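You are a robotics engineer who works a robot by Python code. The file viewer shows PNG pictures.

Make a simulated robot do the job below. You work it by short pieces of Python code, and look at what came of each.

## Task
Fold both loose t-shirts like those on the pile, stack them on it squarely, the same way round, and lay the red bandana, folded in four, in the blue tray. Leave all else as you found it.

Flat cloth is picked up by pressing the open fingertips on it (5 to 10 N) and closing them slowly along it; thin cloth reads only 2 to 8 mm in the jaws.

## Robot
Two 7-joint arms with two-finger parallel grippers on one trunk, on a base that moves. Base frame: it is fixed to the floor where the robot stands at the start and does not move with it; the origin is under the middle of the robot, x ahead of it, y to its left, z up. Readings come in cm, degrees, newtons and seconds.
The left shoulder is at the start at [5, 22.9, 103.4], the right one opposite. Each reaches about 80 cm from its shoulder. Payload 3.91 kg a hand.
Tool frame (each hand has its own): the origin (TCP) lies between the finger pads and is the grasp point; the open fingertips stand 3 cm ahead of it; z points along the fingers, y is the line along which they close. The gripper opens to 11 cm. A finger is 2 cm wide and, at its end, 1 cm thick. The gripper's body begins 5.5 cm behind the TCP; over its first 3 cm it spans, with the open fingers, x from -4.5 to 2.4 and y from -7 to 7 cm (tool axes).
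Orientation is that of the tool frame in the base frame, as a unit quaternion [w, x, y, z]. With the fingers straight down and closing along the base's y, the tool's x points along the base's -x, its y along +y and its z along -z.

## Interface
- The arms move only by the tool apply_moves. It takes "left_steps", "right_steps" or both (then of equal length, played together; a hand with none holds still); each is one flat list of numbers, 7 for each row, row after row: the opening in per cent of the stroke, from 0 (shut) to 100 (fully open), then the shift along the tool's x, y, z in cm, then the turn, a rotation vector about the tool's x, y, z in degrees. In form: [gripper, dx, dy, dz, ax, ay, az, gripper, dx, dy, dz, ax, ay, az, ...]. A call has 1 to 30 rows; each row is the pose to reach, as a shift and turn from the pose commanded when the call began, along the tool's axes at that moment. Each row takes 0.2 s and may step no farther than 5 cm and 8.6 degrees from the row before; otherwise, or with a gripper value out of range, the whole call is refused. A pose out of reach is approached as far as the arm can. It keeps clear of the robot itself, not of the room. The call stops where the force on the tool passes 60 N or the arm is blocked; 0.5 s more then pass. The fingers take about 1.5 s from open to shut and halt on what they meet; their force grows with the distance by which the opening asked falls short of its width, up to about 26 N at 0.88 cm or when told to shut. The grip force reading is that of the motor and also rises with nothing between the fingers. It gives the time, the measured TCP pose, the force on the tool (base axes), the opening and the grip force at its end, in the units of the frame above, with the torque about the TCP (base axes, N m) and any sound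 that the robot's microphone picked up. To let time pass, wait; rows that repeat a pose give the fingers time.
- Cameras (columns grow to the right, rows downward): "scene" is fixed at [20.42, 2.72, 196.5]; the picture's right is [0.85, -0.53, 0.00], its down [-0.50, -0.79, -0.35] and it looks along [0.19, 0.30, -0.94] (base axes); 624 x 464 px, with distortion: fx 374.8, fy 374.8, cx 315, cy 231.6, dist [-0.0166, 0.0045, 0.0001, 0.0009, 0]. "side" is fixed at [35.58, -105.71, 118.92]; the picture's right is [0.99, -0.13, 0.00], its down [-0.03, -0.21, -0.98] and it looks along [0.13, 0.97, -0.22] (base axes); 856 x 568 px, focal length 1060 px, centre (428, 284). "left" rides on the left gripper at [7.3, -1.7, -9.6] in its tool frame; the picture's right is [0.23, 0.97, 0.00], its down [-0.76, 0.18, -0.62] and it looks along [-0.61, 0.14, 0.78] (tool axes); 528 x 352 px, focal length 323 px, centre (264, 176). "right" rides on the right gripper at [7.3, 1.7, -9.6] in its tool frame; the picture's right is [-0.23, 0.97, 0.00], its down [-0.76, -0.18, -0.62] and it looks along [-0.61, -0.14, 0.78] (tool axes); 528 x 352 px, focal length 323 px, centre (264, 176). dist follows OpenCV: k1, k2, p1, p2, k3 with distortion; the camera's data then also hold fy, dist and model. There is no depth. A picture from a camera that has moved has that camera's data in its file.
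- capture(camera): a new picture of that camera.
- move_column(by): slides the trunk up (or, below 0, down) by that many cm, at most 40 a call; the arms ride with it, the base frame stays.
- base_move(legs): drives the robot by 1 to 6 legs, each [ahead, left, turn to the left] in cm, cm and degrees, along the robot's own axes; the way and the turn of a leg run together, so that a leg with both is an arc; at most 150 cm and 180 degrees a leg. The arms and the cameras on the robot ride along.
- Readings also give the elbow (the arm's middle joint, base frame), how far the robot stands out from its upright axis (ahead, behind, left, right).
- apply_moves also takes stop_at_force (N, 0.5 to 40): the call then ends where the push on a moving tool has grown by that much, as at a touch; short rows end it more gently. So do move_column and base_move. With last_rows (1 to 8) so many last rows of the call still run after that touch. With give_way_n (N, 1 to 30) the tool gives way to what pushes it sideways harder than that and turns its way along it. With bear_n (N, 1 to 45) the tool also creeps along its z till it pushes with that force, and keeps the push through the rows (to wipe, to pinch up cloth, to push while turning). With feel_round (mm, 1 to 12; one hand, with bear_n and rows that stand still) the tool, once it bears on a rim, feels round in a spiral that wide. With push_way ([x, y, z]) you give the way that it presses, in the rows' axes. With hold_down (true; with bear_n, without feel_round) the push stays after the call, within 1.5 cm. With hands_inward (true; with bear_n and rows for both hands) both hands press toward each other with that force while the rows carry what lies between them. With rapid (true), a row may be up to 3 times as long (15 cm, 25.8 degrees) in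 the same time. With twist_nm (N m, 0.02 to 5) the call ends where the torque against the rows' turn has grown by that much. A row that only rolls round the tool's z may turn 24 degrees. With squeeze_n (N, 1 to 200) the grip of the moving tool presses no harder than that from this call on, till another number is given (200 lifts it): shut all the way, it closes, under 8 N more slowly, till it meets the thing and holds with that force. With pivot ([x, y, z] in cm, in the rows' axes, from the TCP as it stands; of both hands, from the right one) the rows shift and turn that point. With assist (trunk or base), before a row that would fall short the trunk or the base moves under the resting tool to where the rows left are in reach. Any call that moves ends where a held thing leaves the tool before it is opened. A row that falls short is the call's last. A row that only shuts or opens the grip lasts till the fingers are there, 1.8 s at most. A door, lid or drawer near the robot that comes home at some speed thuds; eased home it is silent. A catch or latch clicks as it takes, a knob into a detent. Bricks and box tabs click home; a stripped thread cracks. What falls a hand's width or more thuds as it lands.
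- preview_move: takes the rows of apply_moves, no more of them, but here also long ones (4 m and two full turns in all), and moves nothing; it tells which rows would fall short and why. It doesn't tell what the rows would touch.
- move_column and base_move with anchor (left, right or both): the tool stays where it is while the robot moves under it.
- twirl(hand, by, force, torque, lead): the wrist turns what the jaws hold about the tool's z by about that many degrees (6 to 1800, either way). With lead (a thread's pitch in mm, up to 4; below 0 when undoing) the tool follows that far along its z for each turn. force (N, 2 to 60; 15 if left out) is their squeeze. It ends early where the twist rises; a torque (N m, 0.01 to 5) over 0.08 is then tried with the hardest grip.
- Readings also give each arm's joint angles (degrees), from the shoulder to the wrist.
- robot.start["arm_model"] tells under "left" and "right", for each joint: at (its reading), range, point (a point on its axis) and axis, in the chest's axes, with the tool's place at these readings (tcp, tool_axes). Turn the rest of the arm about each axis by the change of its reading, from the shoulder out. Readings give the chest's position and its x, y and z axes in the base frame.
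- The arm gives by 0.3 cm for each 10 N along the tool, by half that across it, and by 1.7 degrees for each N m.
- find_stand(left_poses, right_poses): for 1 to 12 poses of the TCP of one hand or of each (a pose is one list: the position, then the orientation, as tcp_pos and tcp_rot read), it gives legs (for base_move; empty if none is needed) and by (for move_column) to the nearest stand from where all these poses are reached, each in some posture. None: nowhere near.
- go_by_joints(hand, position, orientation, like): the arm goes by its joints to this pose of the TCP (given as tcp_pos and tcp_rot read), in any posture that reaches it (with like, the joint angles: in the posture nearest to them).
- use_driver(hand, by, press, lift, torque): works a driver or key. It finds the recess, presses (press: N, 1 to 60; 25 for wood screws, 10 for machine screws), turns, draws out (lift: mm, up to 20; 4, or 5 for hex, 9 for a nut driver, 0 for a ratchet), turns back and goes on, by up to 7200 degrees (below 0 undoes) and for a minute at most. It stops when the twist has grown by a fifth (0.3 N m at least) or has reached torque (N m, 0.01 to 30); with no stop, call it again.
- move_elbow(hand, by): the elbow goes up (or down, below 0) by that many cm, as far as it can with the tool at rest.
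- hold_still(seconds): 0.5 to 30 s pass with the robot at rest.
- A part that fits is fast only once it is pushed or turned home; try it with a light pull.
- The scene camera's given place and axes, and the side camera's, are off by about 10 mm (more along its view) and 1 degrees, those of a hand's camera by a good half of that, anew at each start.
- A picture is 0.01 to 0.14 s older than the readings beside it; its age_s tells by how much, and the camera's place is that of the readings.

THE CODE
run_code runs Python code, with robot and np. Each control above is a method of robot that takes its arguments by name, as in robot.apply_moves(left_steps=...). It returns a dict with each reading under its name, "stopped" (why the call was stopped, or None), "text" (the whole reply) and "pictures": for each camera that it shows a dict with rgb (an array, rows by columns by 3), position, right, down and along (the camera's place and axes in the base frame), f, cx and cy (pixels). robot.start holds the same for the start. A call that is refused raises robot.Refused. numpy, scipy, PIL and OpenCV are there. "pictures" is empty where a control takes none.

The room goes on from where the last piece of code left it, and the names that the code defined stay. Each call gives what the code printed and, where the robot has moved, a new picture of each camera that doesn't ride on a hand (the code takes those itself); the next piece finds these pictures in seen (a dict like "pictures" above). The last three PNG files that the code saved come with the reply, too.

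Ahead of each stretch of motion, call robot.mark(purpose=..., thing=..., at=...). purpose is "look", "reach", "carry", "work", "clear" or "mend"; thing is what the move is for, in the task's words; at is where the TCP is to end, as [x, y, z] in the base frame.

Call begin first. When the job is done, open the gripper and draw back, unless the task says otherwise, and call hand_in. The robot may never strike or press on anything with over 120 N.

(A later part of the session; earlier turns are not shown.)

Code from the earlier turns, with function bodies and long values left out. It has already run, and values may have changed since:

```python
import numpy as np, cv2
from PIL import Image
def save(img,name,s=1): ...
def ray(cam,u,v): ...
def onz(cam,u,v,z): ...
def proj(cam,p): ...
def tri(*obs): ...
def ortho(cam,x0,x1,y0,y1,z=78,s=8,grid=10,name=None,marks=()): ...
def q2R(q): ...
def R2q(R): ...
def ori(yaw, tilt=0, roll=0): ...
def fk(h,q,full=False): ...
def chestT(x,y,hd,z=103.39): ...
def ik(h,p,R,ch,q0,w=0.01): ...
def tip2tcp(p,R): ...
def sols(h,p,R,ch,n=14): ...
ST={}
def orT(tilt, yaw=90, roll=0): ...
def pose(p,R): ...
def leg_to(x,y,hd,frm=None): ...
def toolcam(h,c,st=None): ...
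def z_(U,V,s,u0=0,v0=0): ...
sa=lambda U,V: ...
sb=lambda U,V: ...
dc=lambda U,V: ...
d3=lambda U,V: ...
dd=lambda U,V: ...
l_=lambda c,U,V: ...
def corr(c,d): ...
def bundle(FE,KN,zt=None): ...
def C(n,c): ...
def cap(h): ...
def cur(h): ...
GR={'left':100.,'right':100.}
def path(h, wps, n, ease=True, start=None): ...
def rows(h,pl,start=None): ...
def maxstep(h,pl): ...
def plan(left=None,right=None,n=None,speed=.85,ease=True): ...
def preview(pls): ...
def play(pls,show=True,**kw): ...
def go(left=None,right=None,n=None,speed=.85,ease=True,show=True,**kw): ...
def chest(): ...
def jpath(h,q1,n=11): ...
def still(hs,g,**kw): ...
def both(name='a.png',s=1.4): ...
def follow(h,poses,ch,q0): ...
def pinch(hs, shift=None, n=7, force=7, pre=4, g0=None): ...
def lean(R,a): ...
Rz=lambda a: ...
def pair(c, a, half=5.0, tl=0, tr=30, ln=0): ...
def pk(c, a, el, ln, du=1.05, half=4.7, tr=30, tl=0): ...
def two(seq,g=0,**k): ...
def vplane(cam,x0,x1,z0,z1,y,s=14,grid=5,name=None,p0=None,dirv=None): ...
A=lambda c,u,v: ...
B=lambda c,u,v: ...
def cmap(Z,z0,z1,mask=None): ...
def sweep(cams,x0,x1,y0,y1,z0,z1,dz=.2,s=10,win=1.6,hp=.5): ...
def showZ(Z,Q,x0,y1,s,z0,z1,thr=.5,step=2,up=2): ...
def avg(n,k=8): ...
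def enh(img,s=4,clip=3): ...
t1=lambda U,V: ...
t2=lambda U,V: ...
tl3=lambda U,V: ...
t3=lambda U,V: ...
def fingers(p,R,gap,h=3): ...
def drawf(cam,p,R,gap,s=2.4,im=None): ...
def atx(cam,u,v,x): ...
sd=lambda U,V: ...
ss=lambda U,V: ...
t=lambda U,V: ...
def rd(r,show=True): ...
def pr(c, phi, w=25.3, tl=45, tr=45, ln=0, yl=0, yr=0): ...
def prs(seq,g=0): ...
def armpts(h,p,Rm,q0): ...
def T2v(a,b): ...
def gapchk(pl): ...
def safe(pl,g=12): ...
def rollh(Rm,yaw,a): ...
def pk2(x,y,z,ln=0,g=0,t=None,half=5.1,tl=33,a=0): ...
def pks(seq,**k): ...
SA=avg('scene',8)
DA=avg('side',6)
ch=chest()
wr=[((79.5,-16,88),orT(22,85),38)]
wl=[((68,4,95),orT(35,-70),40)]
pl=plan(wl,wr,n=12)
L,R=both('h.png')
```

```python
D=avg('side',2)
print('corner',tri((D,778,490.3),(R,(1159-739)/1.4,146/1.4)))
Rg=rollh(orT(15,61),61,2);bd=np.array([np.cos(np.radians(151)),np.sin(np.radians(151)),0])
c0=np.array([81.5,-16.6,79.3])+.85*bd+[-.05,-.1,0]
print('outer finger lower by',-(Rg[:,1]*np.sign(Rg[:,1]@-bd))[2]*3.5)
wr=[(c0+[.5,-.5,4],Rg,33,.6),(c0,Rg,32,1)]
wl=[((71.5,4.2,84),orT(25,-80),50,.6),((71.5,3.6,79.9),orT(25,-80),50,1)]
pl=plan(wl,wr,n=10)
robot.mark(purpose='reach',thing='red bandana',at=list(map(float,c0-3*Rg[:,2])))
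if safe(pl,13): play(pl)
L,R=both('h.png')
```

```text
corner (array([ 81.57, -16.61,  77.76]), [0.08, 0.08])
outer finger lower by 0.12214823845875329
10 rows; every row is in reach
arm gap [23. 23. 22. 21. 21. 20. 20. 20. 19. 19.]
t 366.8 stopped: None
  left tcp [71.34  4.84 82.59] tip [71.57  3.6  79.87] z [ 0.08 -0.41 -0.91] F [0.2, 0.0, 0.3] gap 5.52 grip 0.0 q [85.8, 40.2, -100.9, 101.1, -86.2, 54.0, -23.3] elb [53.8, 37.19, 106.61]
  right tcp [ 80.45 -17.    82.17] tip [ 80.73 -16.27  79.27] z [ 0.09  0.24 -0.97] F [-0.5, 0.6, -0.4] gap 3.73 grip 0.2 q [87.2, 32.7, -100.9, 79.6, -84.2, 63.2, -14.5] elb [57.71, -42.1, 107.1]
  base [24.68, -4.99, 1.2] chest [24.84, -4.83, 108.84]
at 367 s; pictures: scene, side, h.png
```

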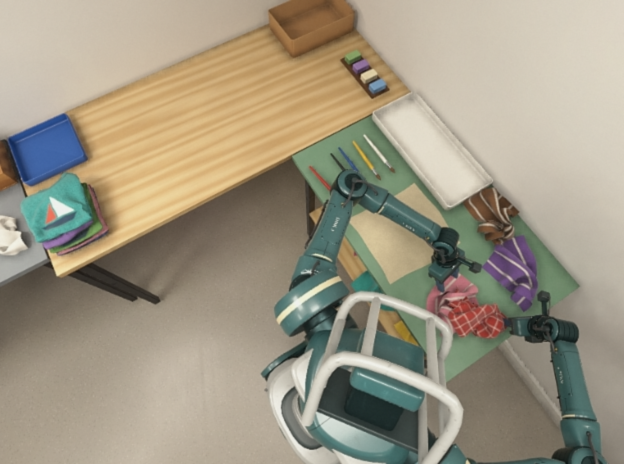

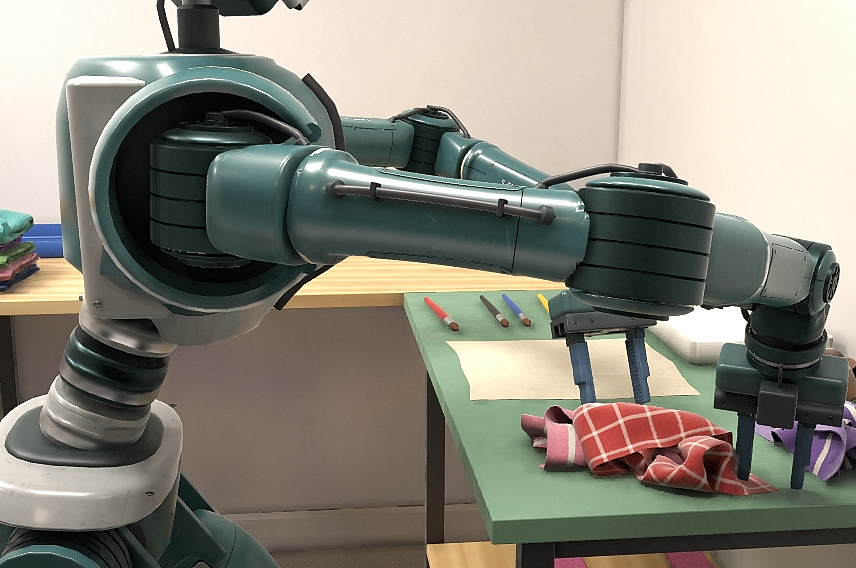

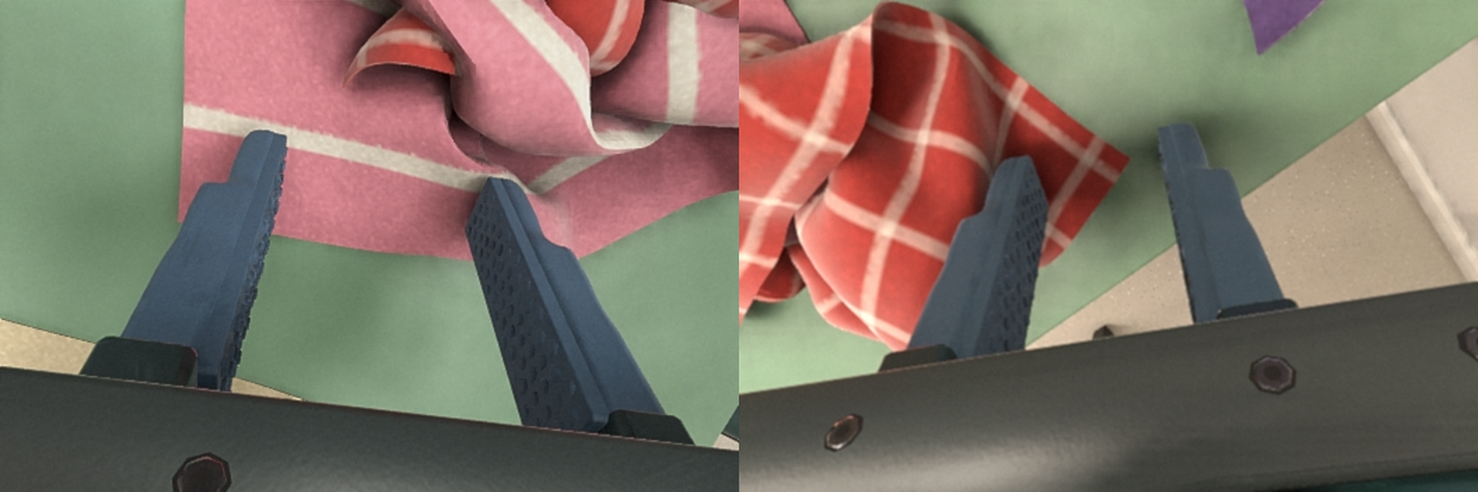

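```python
_,Rr=cur('right');s=Rr.T@(1.8*bd);rw=[];lw=[]
for i in range(5): rw+=[32.,0,0,0,0,0,0]
for i in range(1,9):
    g=32*(1-i/8);rw+=[g if g>9 else 0.]+list(map(float,s*i/8))+[0,0,0]
rw+=[0.]+list(map(float,s))+[0,0,0]
lw=[50.,0,0,0,0,0,0]*14
r=rd(robot.apply_moves(left_steps=lw,right_steps=rw,bear_n=5));GR['right']=0.
L,R=both('h.png')
```

```text
t 369.8 stopped: None
  left tcp [71.49  4.1  80.95] tip [71.73  2.87 78.23] z [ 0.08 -0.41 -0.91] F [0.0, 2.0, 4.0] gap 5.5 grip 0.1 q [84.0, 38.4, -101.5, 99.5, -88.0, 52.4, -22.8] elb [54.29, 36.4, 105.79]
  right tcp [ 78.96 -15.85  81.48] tip [ 79.26 -15.12  78.58] z [ 0.1   0.24 -0.97] F [0.7, 0.3, 4.9] gap 0.18 grip 25.6 q [86.8, 32.9, -101.7, 83.4, -86.6, 61.8, -10.5] elb [57.69, -42.22, 106.9]
  base [24.68, -4.99, 1.2] chest [24.8, -4.84, 108.86]
at 370 s; pictures: scene, side, h.png
```

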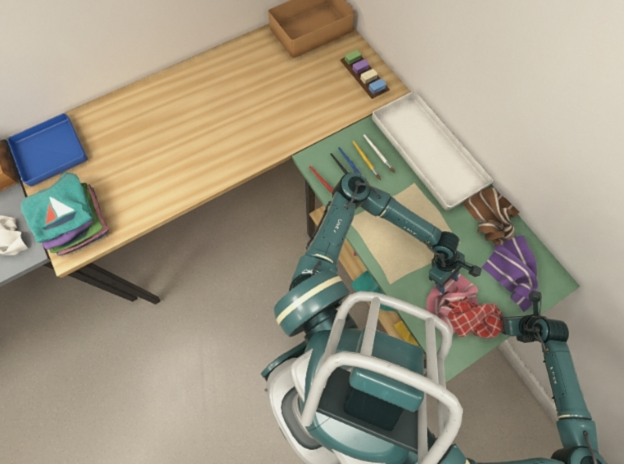

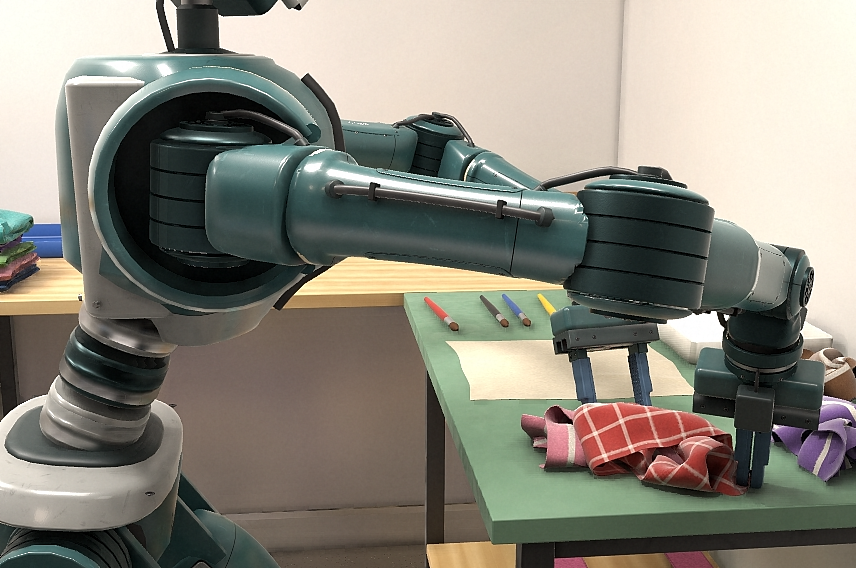

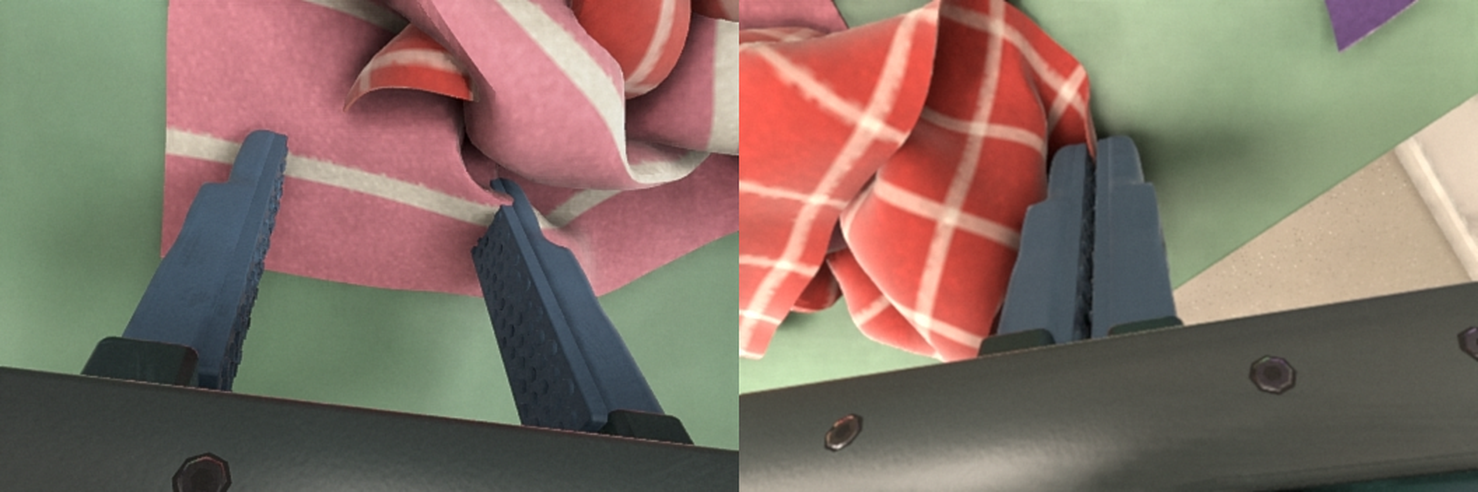

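```python
robot.mark(purpose='carry',thing='red bandana',at=[66,-15.5,130])
r=rd(robot.move_column(by=11))
pl_,Rl=cur('left');pr_,Rr=cur('right')
wr=[((76,-14,105),orT(20,70),0,.42),((66,-14,127),orT(32,88),0,1)]
wl=[((69,10,96),orT(42,-80),45,.45),((63,14,101),orT(68,-80),45,1)]
pl=plan(wl,wr,n=16)
ch=chest();follow('left',[(w[0],w[1]) for w in wl],ch,ST['left_joint angles']);follow('right',[(w[0],w[1]) for w in wr],ch,ST['right_joint angles'])
if safe(pl,13): play(pl)
L,R=both('h.png')
```

```text
t 371.7 stopped: None
  left tcp [71.51  3.97 91.7 ] tip [71.74  2.73 88.98] z [ 0.08 -0.41 -0.91] F [0.1, -0.1, 0.4] gap 5.52 grip 0.0 q [83.2, 38.2, -101.2, 99.1, -88.4, 52.4, -23.0] elb [54.31, 36.31, 116.61]
  right tcp [ 78.94 -15.85  92.06] tip [ 79.22 -15.12  89.16] z [ 0.09  0.24 -0.97] F [-0.4, 0.3, -0.4] gap 0.18 grip 25.8 q [85.8, 32.8, -101.2, 83.1, -87.2, 61.8, -10.7] elb [57.6, -42.19, 117.7]
  base [24.68, -4.99, 1.2] chest [24.86, -4.82, 120.06]
   left [69 10 96] [ 79.  62. -91. 110. -69.  48. -46.] err 0.00 elbow [ 45.  45. 117.] wrist [ 66.  24. 112.]
   left [ 63  14 101] [ 67.  82. -86. 116. -27.  43. -90.] err 0.00 elbow [ 35.  49. 118.] wrist [ 59.  34. 109.]
   right [ 76 -14 105] [ 99.  39. -93.  96. -78.  73. -13.] err 0.00 elbow [ 56. -45. 124.] wrist [ 73. -21. 126.]
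   right [ 66 -14 127] [114.  44. -74.  96. -53.  90. -22.] err 0.00 elbow [ 52. -47. 130.] wrist [ 66. -26. 146.]
16 rows; every row is in reach
arm gap [17. 18. 19. 21. 23. 25. 26. 28. 29. 31. 32. 34. 36. 37. 38. 38.]
t 375.5 stopped: None
  left tcp [ 62.5   16.75 102.19] tip [ 62.99  14.01 101.08] z [ 0.16 -0.91 -0.37] F [0.2, -0.1, -0.1] gap 4.92 grip 0.1 q [62.0, 82.2, -80.6, 116.3, -28.0, 43.8, -88.5] elb [34.31, 48.69, 117.21]
  right tcp [ 66.02 -15.71 129.7 ] tip [ 66.08 -14.11 127.16] z [ 0.02  0.53 -0.85] F [-0.6, 0.6, -0.7] gap 0.18 grip 25.7 q [115.4, 44.5, -75.0, 95.9, -52.2, 89.9, -22.8] elb [51.7, -47.51, 130.4]
  base [24.68, -4.99, 1.2] chest [24.83, -4.84, 119.82]
at 377 s; pictures: scene, side, h.png
```

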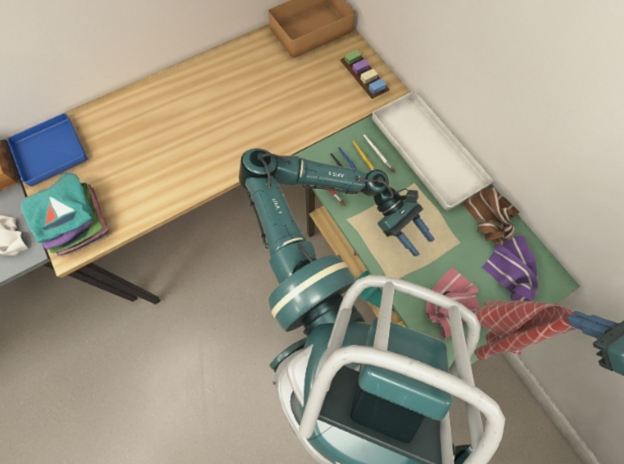

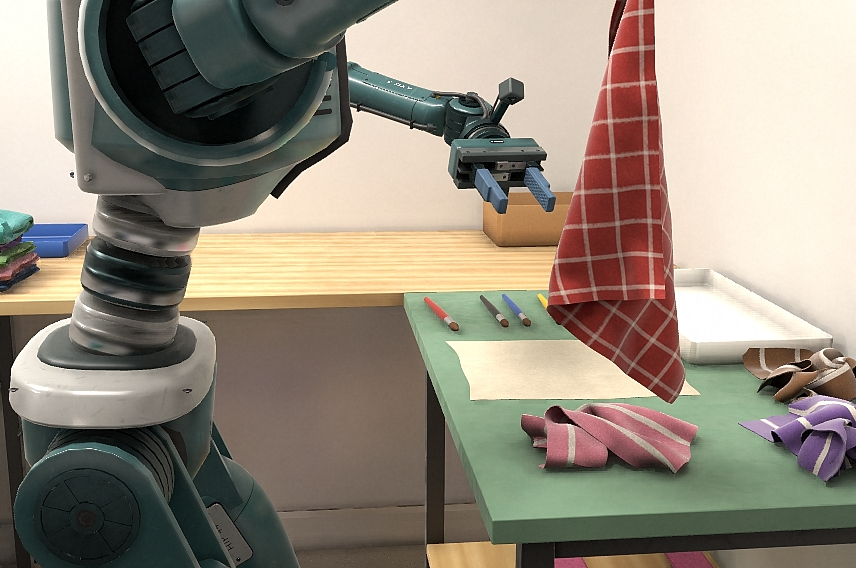

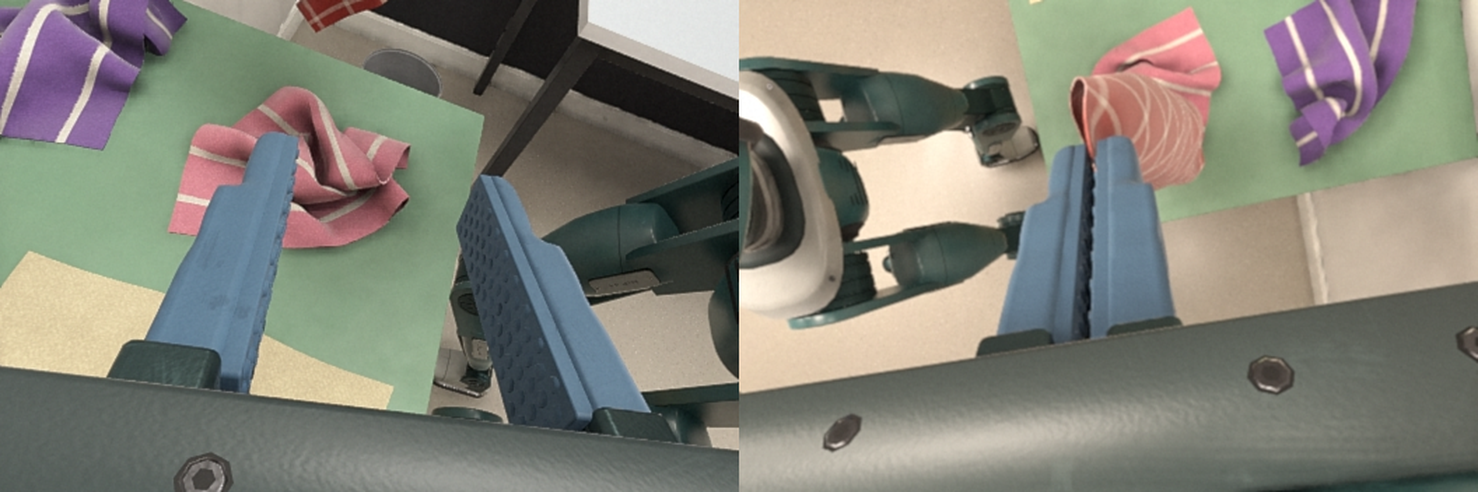

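```python
DA=avg('side',4);SA=avg('scene',6);RA=avg('right',3);LA=avg('left',3)
a=cv2.resize(DA['rgb'][0:420,530:710],None,fx=2,fy=2,interpolation=cv2.INTER_CUBIC)
b=cv2.resize(SA['rgb'][270:390,455:605],None,fx=7,fy=7,interpolation=cv2.INTER_CUBIC)
Image.fromarray(np.hstack([a,b])).save('a.png')
save(RA['rgb'][30:160,210:360],'b.png',6)
print(proj(DA,np.array([cur('right')[0]])))
```

```text
[[637.0883308  -43.46452277]]
at 380 s; pictures: a.png, b.png
```

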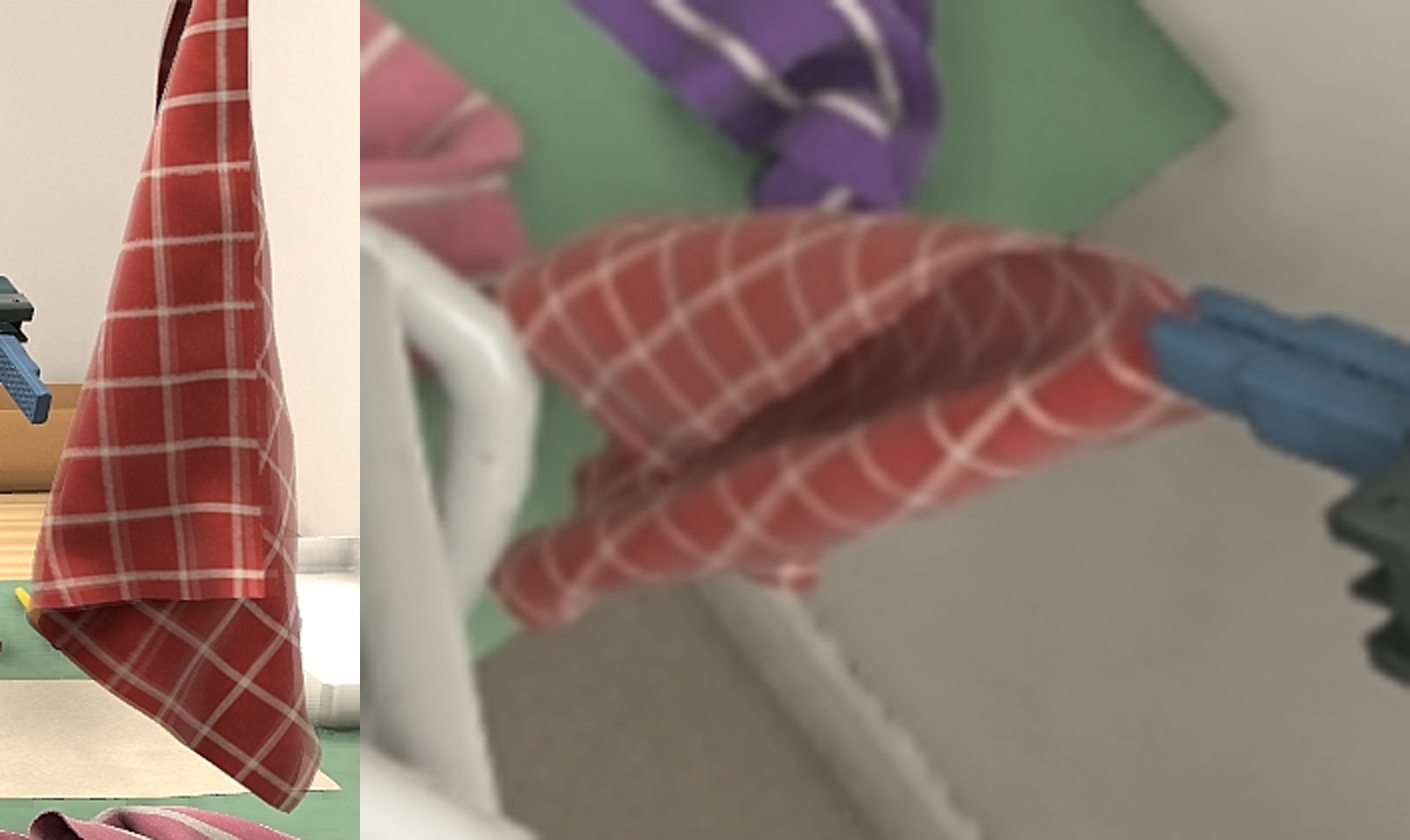

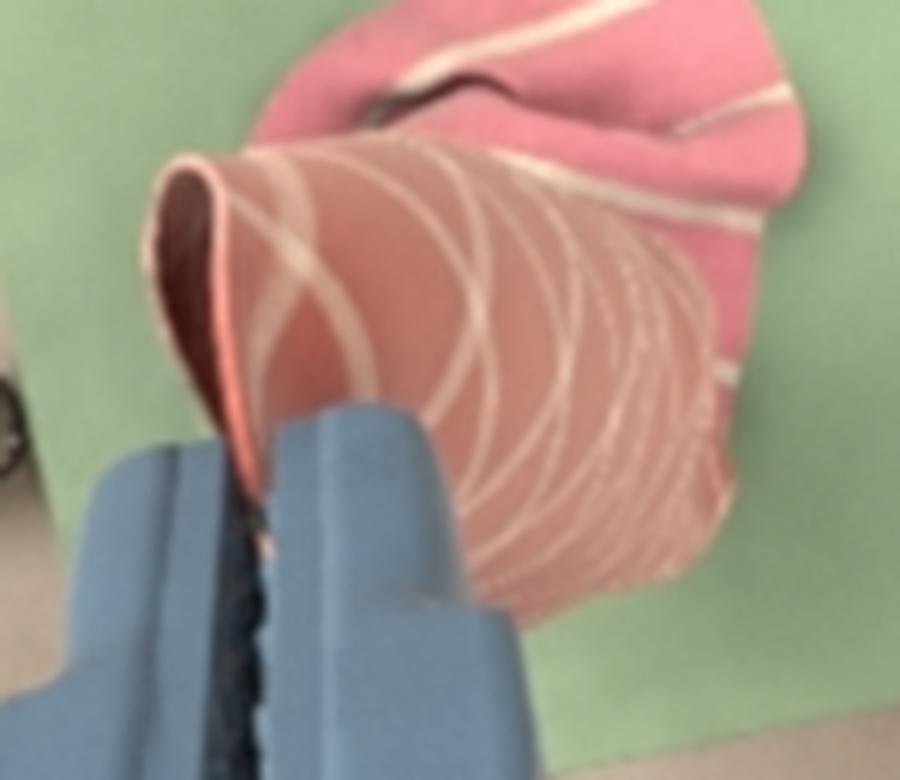

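```python
A_,e=tri((DA,*z_(263,598,2,530,0)),(SA,*z_(817-360,587,7,455,270)));print('A',A_,e)
print('bottom',tri((DA,*z_(288,812,2,530,0)),(LA,317/1.4,31/1.4)))
print('bulge',tri((DA,*z_(32,612,2,530,0)),(SA,*z_(515-360,605,7,455,270))))
print('B',[onz(SA,*z_(665-360,478,7,455,270),z) for z in (96,98)])
pr_,Rr=cur('right');print('side length to tip',np.linalg.norm(A_-pr_))
ch=chest()
wr=[((69,-13,126.5),orT(14,25),0),((72,-12,126),orT(3,-42),0),((74,-12,126),orT(0,-105),0)]
follow('right',[(w[0],w[1]) for w in wr],ch,ST['right_joint angles'])
follow('left',[((66,3,103),orT(55,-30)),((73,-5,98),orT(55,-25)),((70,10,112),orT(40,-70)),((68,12,120),orT(35,-90))],ch,ST['left_joint angles'])
```

```text
A [ 67.39 -20.93  98.29] [0.07, 0.07]
bottom (array([ 71.82, -12.83,  85.3 ]), [0.37, 0.37])
bulge (array([ 58.44, -15.83,  96.68]), [0.06, 0.06])
B [array([ 66.45340425, -15.58322101,  96.        ]), array([ 65.55012854, -15.21131189,  98.        ])]
side length to tip 29.694287726828858
   right [ 69. -13. 126.] [131.  30. -92.  91. -63.  96.  40.] err 0.00 elbow [ 52. -41. 138.] wrist [ 64. -15. 148.]
   right [ 72 -12 126] [ 133.   16. -105.   70.  -53.  103.   95.] err 0.00 elbow [ 53. -34. 140.] wrist [ 71. -11. 148.]
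   right [ 74 -12 126] [ 136.   12. -116.   62.  -44.  100.  150.] err 0.00 elbow [ 52. -32. 141.] wrist [ 74. -12. 148.]
   left [ 66   3 103] [  86.   52.  -97.  144.   27.  -64. -104.] err 0.35 elbow [ 49.  42. 118.] wrist [ 51.  12. 116.]
   left [73 -5 98] [ 79.  30. -98. 123.  20. -69. -98.] err 0.00 elbow [ 56.  32. 114.] wrist [ 57.   3. 111.]
   left [ 70  10 112] [  70.   49.  -44.  123.   90.  -85. -172.] err 7.18 elbow [ 49.  41. 114.] wrist [ 61.  18. 130.]
   left [ 68  12 120] [  73.   31.  -21.  114.  106. -115. -172.] err 11.60 elbow [ 55.  34. 114.] wrist [ 60.  20. 140.]
at 380 s; pictures: none, as the robot has not moved
```

```python
wr=[((67.5,-14,127),orT(18,140),0,.5),((68,-14,127),orT(6,195),0,1)]
wl=[((70.5,5,99),orT(80,-80),40,1)]
ch=chest();follow('right',[(w[0],w[1]) for w in wr],ch,ST['right_joint angles']);follow('left',[(w[0],w[1]) for w in wl]+[((74,-12,99.5),orT(80,-80))],ch,ST['left_joint angles'])
pl=plan(wl,wr,speed=.7)
robot.mark(purpose='reach',thing='red bandana corner',at=[70,8,99.5])
if safe(pl,13): play(pl)
L,R=both('h.png')
```

```text
right [ 68. -14. 127.] [117.  25. -79.  72. -52. 115. -76.] err 0.00 elbow [ 56. -39. 133.] wrist [ 73. -18. 148.]
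   right [ 68 -14 127] [ 126.   21.  -90.   73.  -55.  115. -134.] err 0.00 elbow [ 54. -36. 137.] wrist [ 70. -13. 149.]
   left [70.  5. 99.] [ 55.  59. -76. 101. -21.  38. -98.] err 0.00 elbow [ 44.  44. 110.] wrist [ 67.  26. 103.]
   left [ 74. -12. 100.] [ 66.  33. -87.  93. -25.  20. -89.] err 0.00 elbow [ 54.  34. 109.] wrist [ 70.   9. 103.]
24 rows; every row is in reach
arm gap [38. 38. 38. 38. 38. 37. 37. 37. 37. 36. 36. 36. 36. 35. 35. 35. 35. 35.
 34. 34. 34. 34. 34. 34.]
t 385.5 stopped: None
  left tcp [69.99  7.93 99.51] tip [70.5   5.02 98.99] z [ 0.17 -0.97 -0.17] F [0.3, -0.2, 0.1] gap 4.32 grip 0.0 q [57.0, 59.2, -78.9, 100.9, -18.2, 38.0, -100.1] elb [43.8, 44.09, 110.6]
  right tcp [ 68.26 -13.85 129.91] tip [ 67.95 -13.94 126.93] z [-0.1  -0.03 -0.99] F [0.0, -0.1, -0.5] gap 0.18 grip 26.1 q [132.6, 20.0, -101.4, 73.1, -48.4, 110.1, -138.5] elb [52.71, -35.9, 139.69]
  base [24.68, -4.99, 1.2] chest [24.83, -4.83, 119.83]
at 386 s; pictures: scene, side, h.png
```

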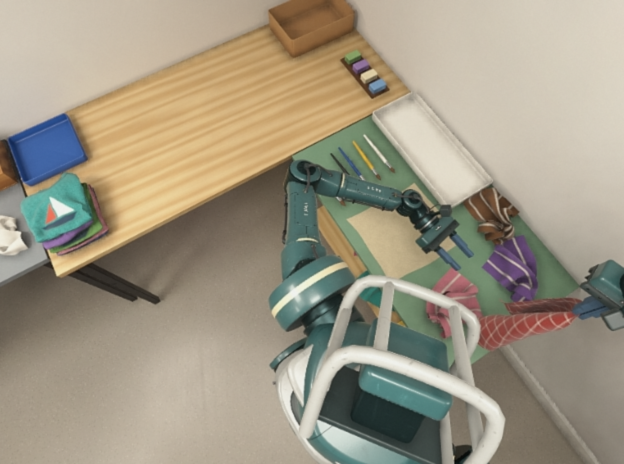

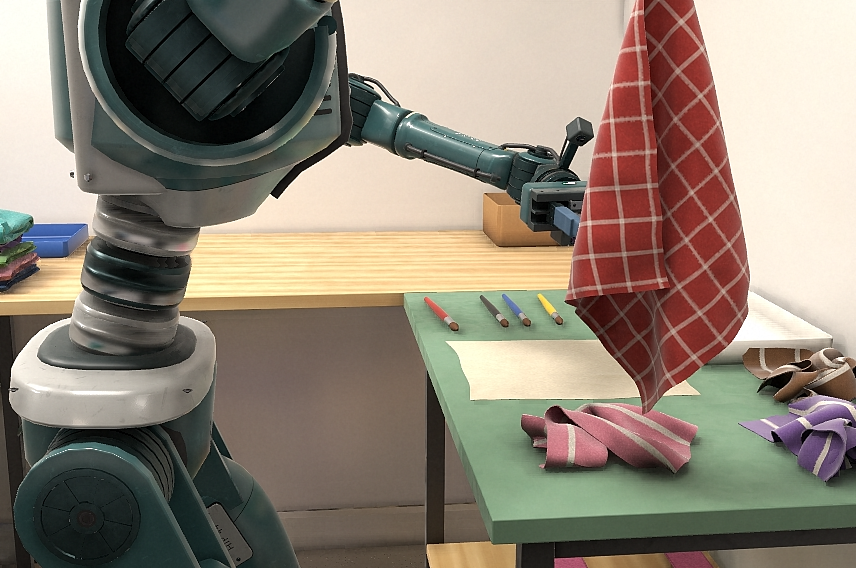

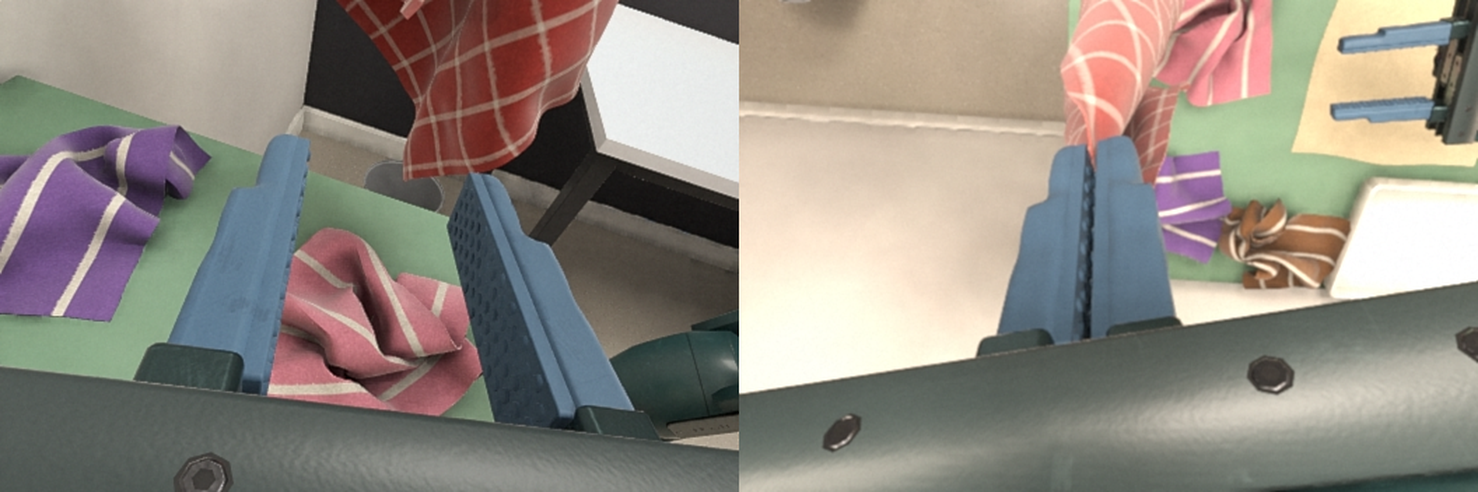

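```python
SA=avg('scene',6);RA=avg('right',4);LA=avg('left',4)
a=cv2.resize(LA['rgb'][0:140,230:370],None,fx=4,fy=4,interpolation=cv2.INTER_CUBIC)
b=cv2.resize(RA['rgb'][0:140,215:355],None,fx=4,fy=4,interpolation=cv2.INTER_CUBIC)
Image.fromarray(np.hstack([a,b])).save('a.png')
save(SA['rgb'][270:370,455:605],'b.png',8)
```

```text
at 386 s; pictures: a.png, b.png
```

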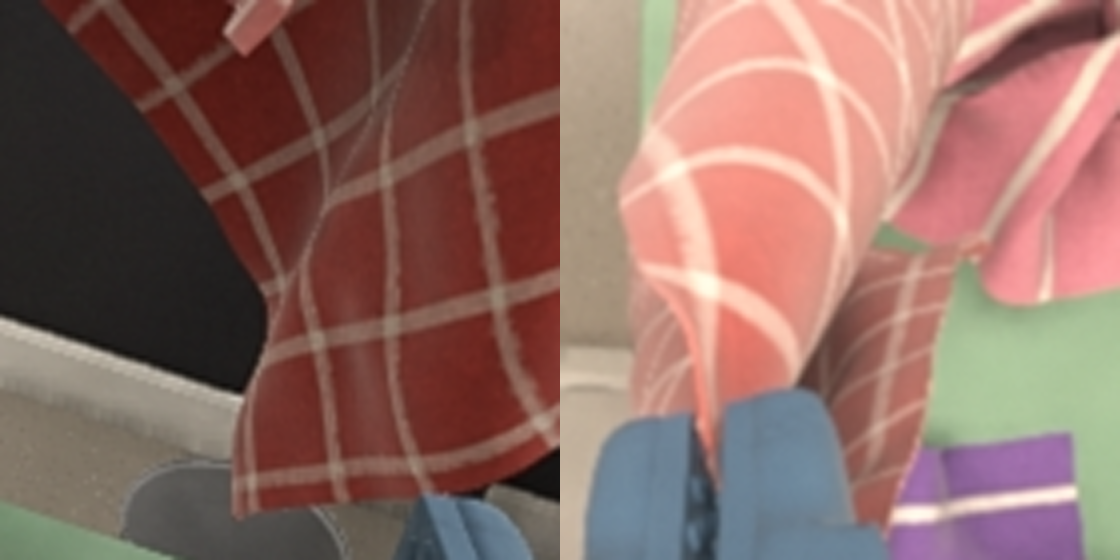

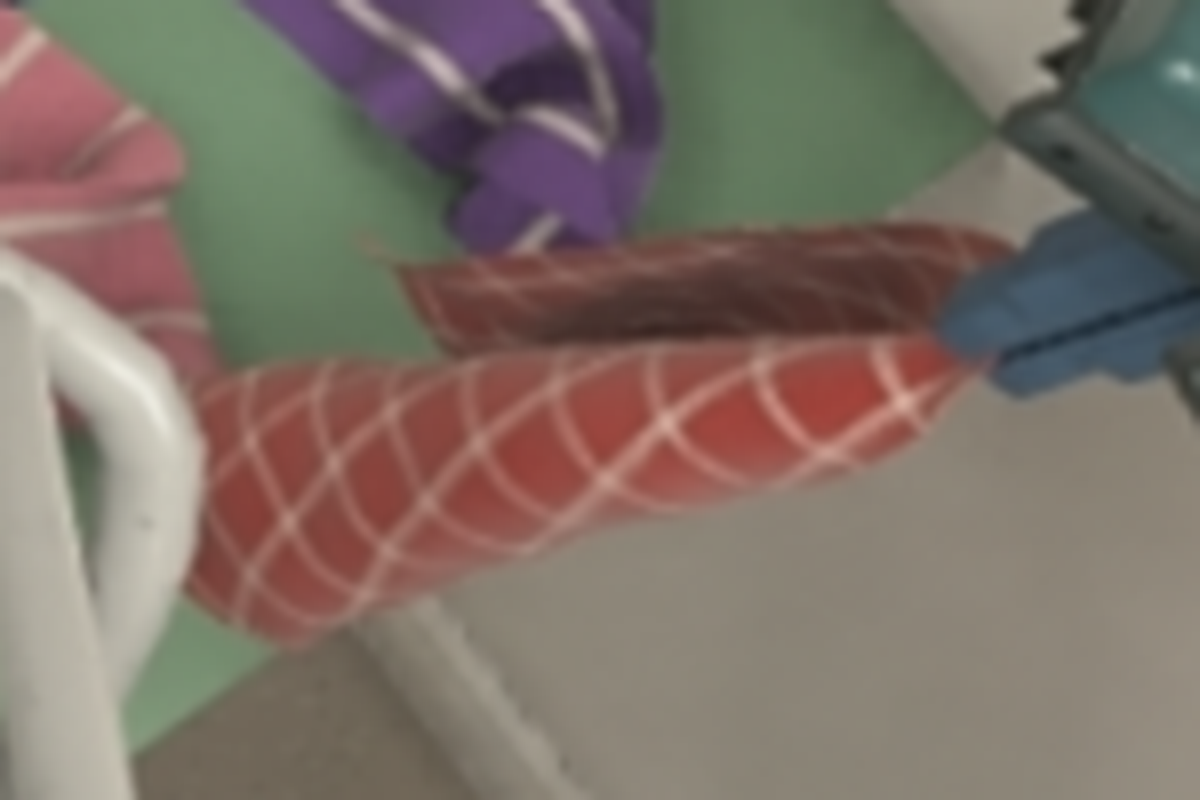

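```python
Ls=lambda u,v:(LA,*z_(u,v,4,230,0));Rs=lambda u,v:(RA,*z_(u-560,v,4,215,0));Ss=lambda u,v:(SA,*z_(u,v,8,455,270))
print('tip L+R',tri(Ls(245,55),Rs(988,243)));print('tip L+S',tri(Ls(245,55),Ss(360,236)));print('tip R+S',tri(Rs(988,243),Ss(360,236)))
print('kink R+S',tri(Rs(955,257),Ss(397,270)))
print('edge mid',[onz(RA,*Rs(925,430)[1:],z).round(1) for z in(105,110,115)])
print('lower edge',[onz(RA,*Rs(865,250)[1:],z).round(1) for z in(96,98)],[onz(SA,*Ss(445,350)[1:],z).round(1) for z in(96,98)])
print('L a',tri(Ls(224,38),Rs(965,262)))
Image.fromarray(np.hstack([ortho(c,60,84,-24,0,z=98,s=24,grid=2) for c in (RA,SA)])).save('a.png')
```

```text
tip L+R (array([71.58, -7.03, 99.  ]), [0.09, 0.09])
tip L+S (array([71.81, -7.82, 98.86]), [0.33, 0.33])
tip R+S (array([ 71.07,  -7.51, 101.23]), [0.16, 0.16])
kink R+S (array([ 71.15,  -8.69, 101.94]), [0.42, 0.42])
edge mid [array([ 75.4,  -9.1, 105. ]), array([ 73.6,  -9.7, 110. ]), array([ 71.7, -10.3, 115. ])]
lower edge [array([ 72.7, -10.5,  96. ]), array([ 72.3, -10.7,  98. ])] [array([ 73.5, -12.6,  96. ]), array([ 72.4, -12.3,  98. ])]
L a (array([72.1 , -7.65, 98.95]), [0.17, 0.17])
at 386 s; pictures: a.png
```

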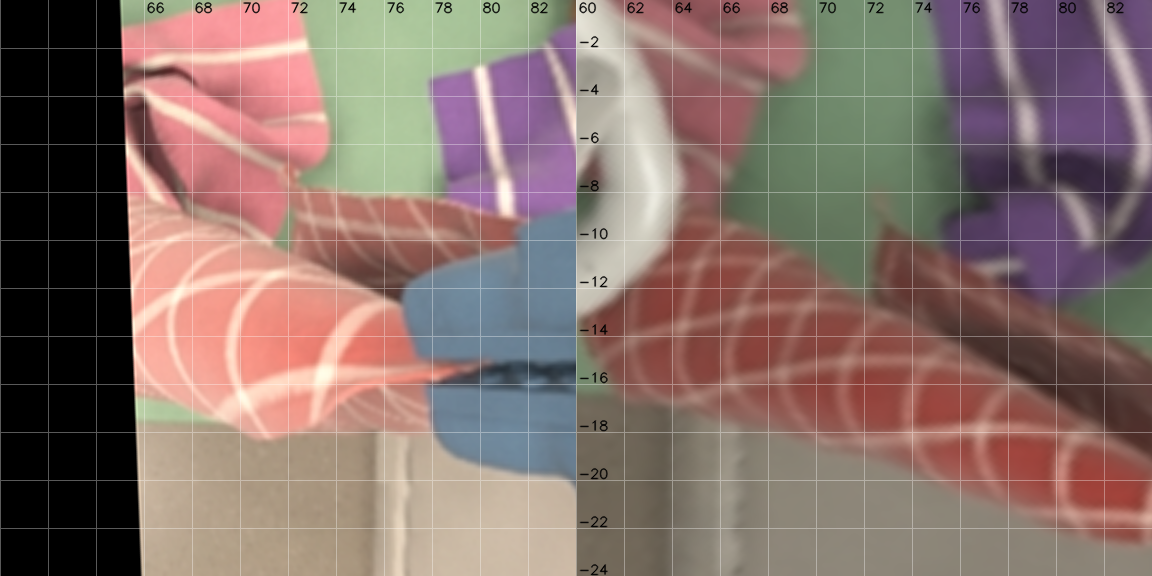

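```python
Rg=orT(80,-86)
pl=plan(left=[((71.5,-2,100.1),Rg,36,.55),((71.9,-10.7,100),Rg,34,1)],n=10)
robot.mark(purpose='reach',thing='red bandana corner',at=[71.7,-7.8,100.5])
if safe(pl,13): play(pl)
L,R=both('h.png');SA=avg('scene',4);save(SA['rgb'][250:370,455:605],'b.png',6)
```

```text
10 rows; every row is in reach
arm gap [34. 33. 32. 31. 30. 28. 26. 25. 23. 23.]
t 388.3 stopped: None
  left tcp [ 71.62  -7.76 100.49] tip [ 71.82 -10.71  99.96] z [ 0.07 -0.98 -0.18] F [0.1, -0.1, 0.1] gap 3.73 grip 0.2 q [66.3, 35.5, -86.7, 93.9, -24.6, 27.4, -90.3] elb [53.19, 34.99, 109.19]
  right tcp [ 68.29 -13.86 130.  ] tip [ 67.98 -13.95 127.02] z [-0.1  -0.03 -0.99] F [0.2, -0.2, -0.3] gap 0.18 grip 25.9 q [132.7, 19.9, -101.3, 72.7, -48.4, 110.4, -138.6] elb [52.71, -35.9, 139.69]
  base [24.68, -4.99, 1.2] chest [24.85, -4.83, 119.74]
at 388 s; pictures: scene, side, h.png, b.png
```

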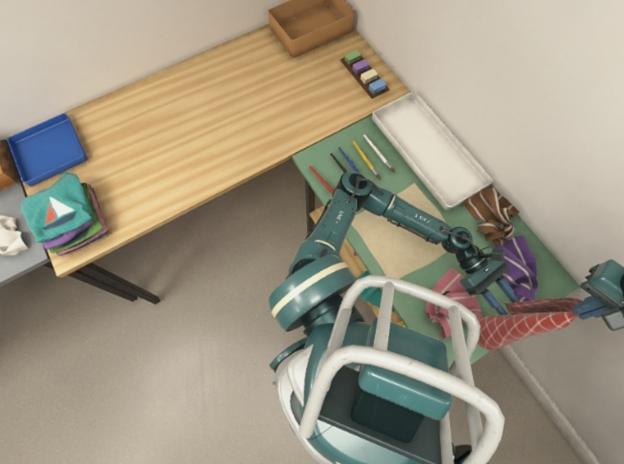

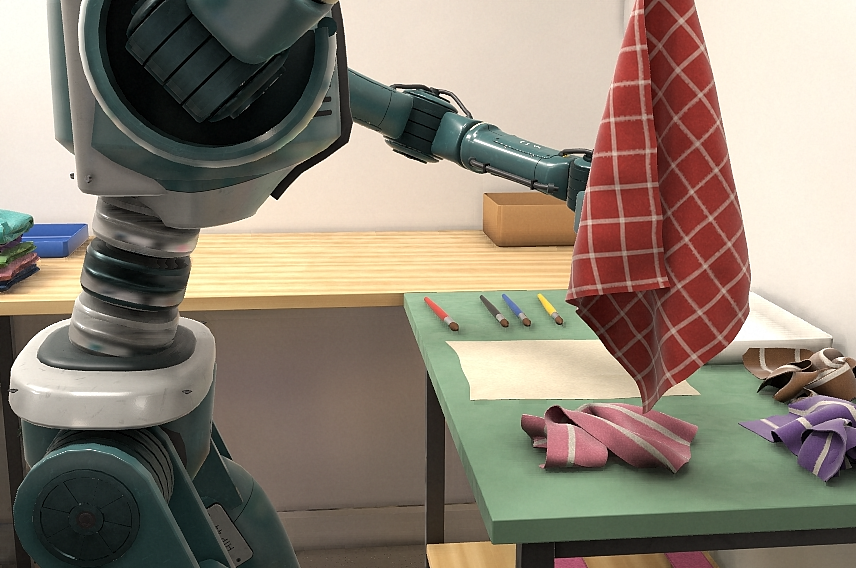

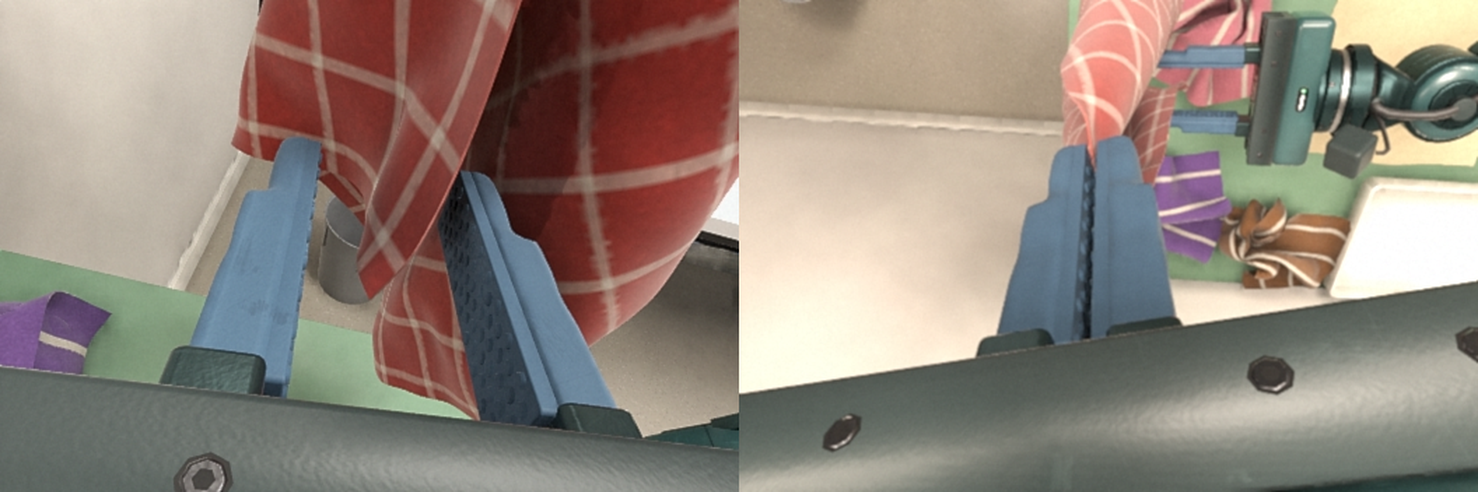

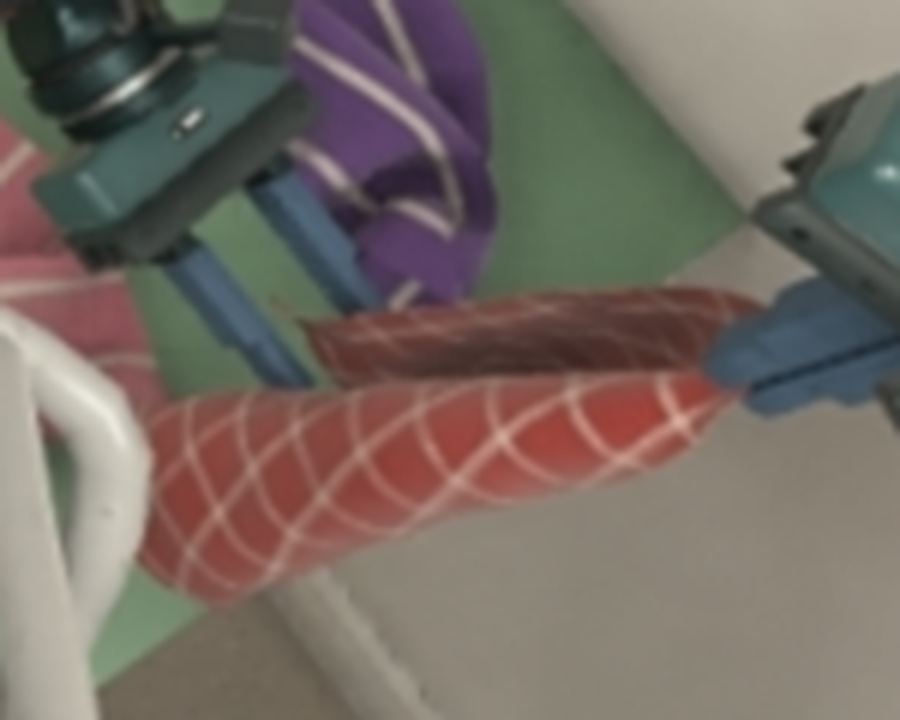

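```python
robot.mark(purpose='work',thing='red bandana',at=[64,8.5,119])
r=still(['left'],[0,0])
pl_,Rl=cur('left');pr_,Rr=cur('right');print(np.linalg.norm(pl_-pr_))
wl=[];wr=[]
for t,c,an,tl,yr in[(.35,(68,-8.5,114),55,58,203),(.68,(66,-6,115),27,36,212),(1,(64,-5,116),0,15,220)]:
    v=13.5*np.array([0,np.cos(np.radians(an)),-np.sin(np.radians(an))]);c=np.array(c,float)
    wl.append((c+v,orT(tl,-90),0,t));wr.append((c-v,orT(6-14*t,yr),0,t))
ch=chest();follow('right',[(w[0],w[1]) for w in wr],ch,ST['right_joint angles']);follow('left',[(w[0],w[1]) for w in wl],ch,ST['left_joint angles'])
pl=plan(wl,wr,n=16);print(max(np.linalg.norm(a[0]-b[0]) for a,b in zip(pl['left'],pl['right'])))
if ST['left_finger_gap']>.05 and safe(pl,13): play(pl)
L,R=both('h.png')
```

```text
t 389.4 stopped: None
  left tcp [ 71.62  -7.76 100.49] tip [ 71.82 -10.71  99.96] z [ 0.07 -0.98 -0.18] F [0.0, -0.1, 0.0] gap 0.18 grip 25.7 q [66.3, 35.5, -86.7, 93.9, -24.6, 27.4, -90.3] elb [53.19, 34.99, 109.19]
  right tcp [ 68.29 -13.87 129.99] tip [ 67.97 -13.96 127.01] z [-0.11 -0.03 -0.99] F [-0.1, -0.2, -0.5] gap 0.18 grip 25.9 q [132.7, 19.9, -101.3, 72.7, -48.4, 110.4, -138.6] elb [52.71, -35.9, 139.69]
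  base [24.68, -4.99, 1.2] chest [24.85, -4.84, 119.74]
27.51044039862219
   right [ 68. -16. 125.] [ 132.   27. -100.   83.  -53.  105. -145.] err 0.00 elbow [ 52. -40. 139.] wrist [ 68. -16. 147.]
   right [ 66. -18. 121.] [ 131.   37.  -99.   99.  -57.   98. -148.] err 0.00 elbow [ 51. -44. 136.] wrist [ 65. -19. 143.]
   right [ 64. -18. 116.] [ 127.   45.  -99.  113.  -63.   89. -151.] err 0.00 elbow [ 50. -48. 134.] wrist [ 62. -20. 138.]
   left [ 68.  -1. 103.] [  93.   51. -103.  108.  -41.   37.  -63.] err 0.00 elbow [ 50.  41. 120.] wrist [ 68.  18. 115.]
   left [ 66.   6. 109.] [ 115.   54. -108.  112.  -52.   59.  -42.] err 0.00 elbow [ 47.  42. 128.] wrist [ 66.  19. 127.]
   left [ 64.   8. 116.] [ 131.   44. -108.  108.  -51.   80.  -32.] err 0.00 elbow [ 47.  39. 135.] wrist [ 64.  14. 137.]
27.4729356057084
16 rows; every row is in reach
arm gap [23. 23. 23. 24. 24. 24. 24. 25. 25. 26. 26. 25. 25. 25. 25. 24.]
t 393.0 stopped: None
  left tcp [ 64.05   9.3  118.91] tip [ 64.06   8.52 116.01] z [ 0.   -0.26 -0.97] F [0.3, -0.1, -0.2] gap 0.18 grip 26.0 q [137.2, 42.7, -115.5, 108.1, -47.4, 76.4, -34.7] elb [45.91, 38.2, 136.7]
  right tcp [ 63.71 -18.73 118.93] tip [ 64.03 -18.47 115.96] z [ 0.11  0.09 -0.99] F [-0.3, 0.1, -0.2] gap 0.18 grip 25.8 q [127.1, 44.7, -98.8, 113.2, -62.9, 89.1, -150.7] elb [49.6, -47.6, 133.6]
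  base [24.68, -4.99, 1.2] chest [24.83, -4.84, 119.71]
at 394 s; pictures: scene, side, h.png
```

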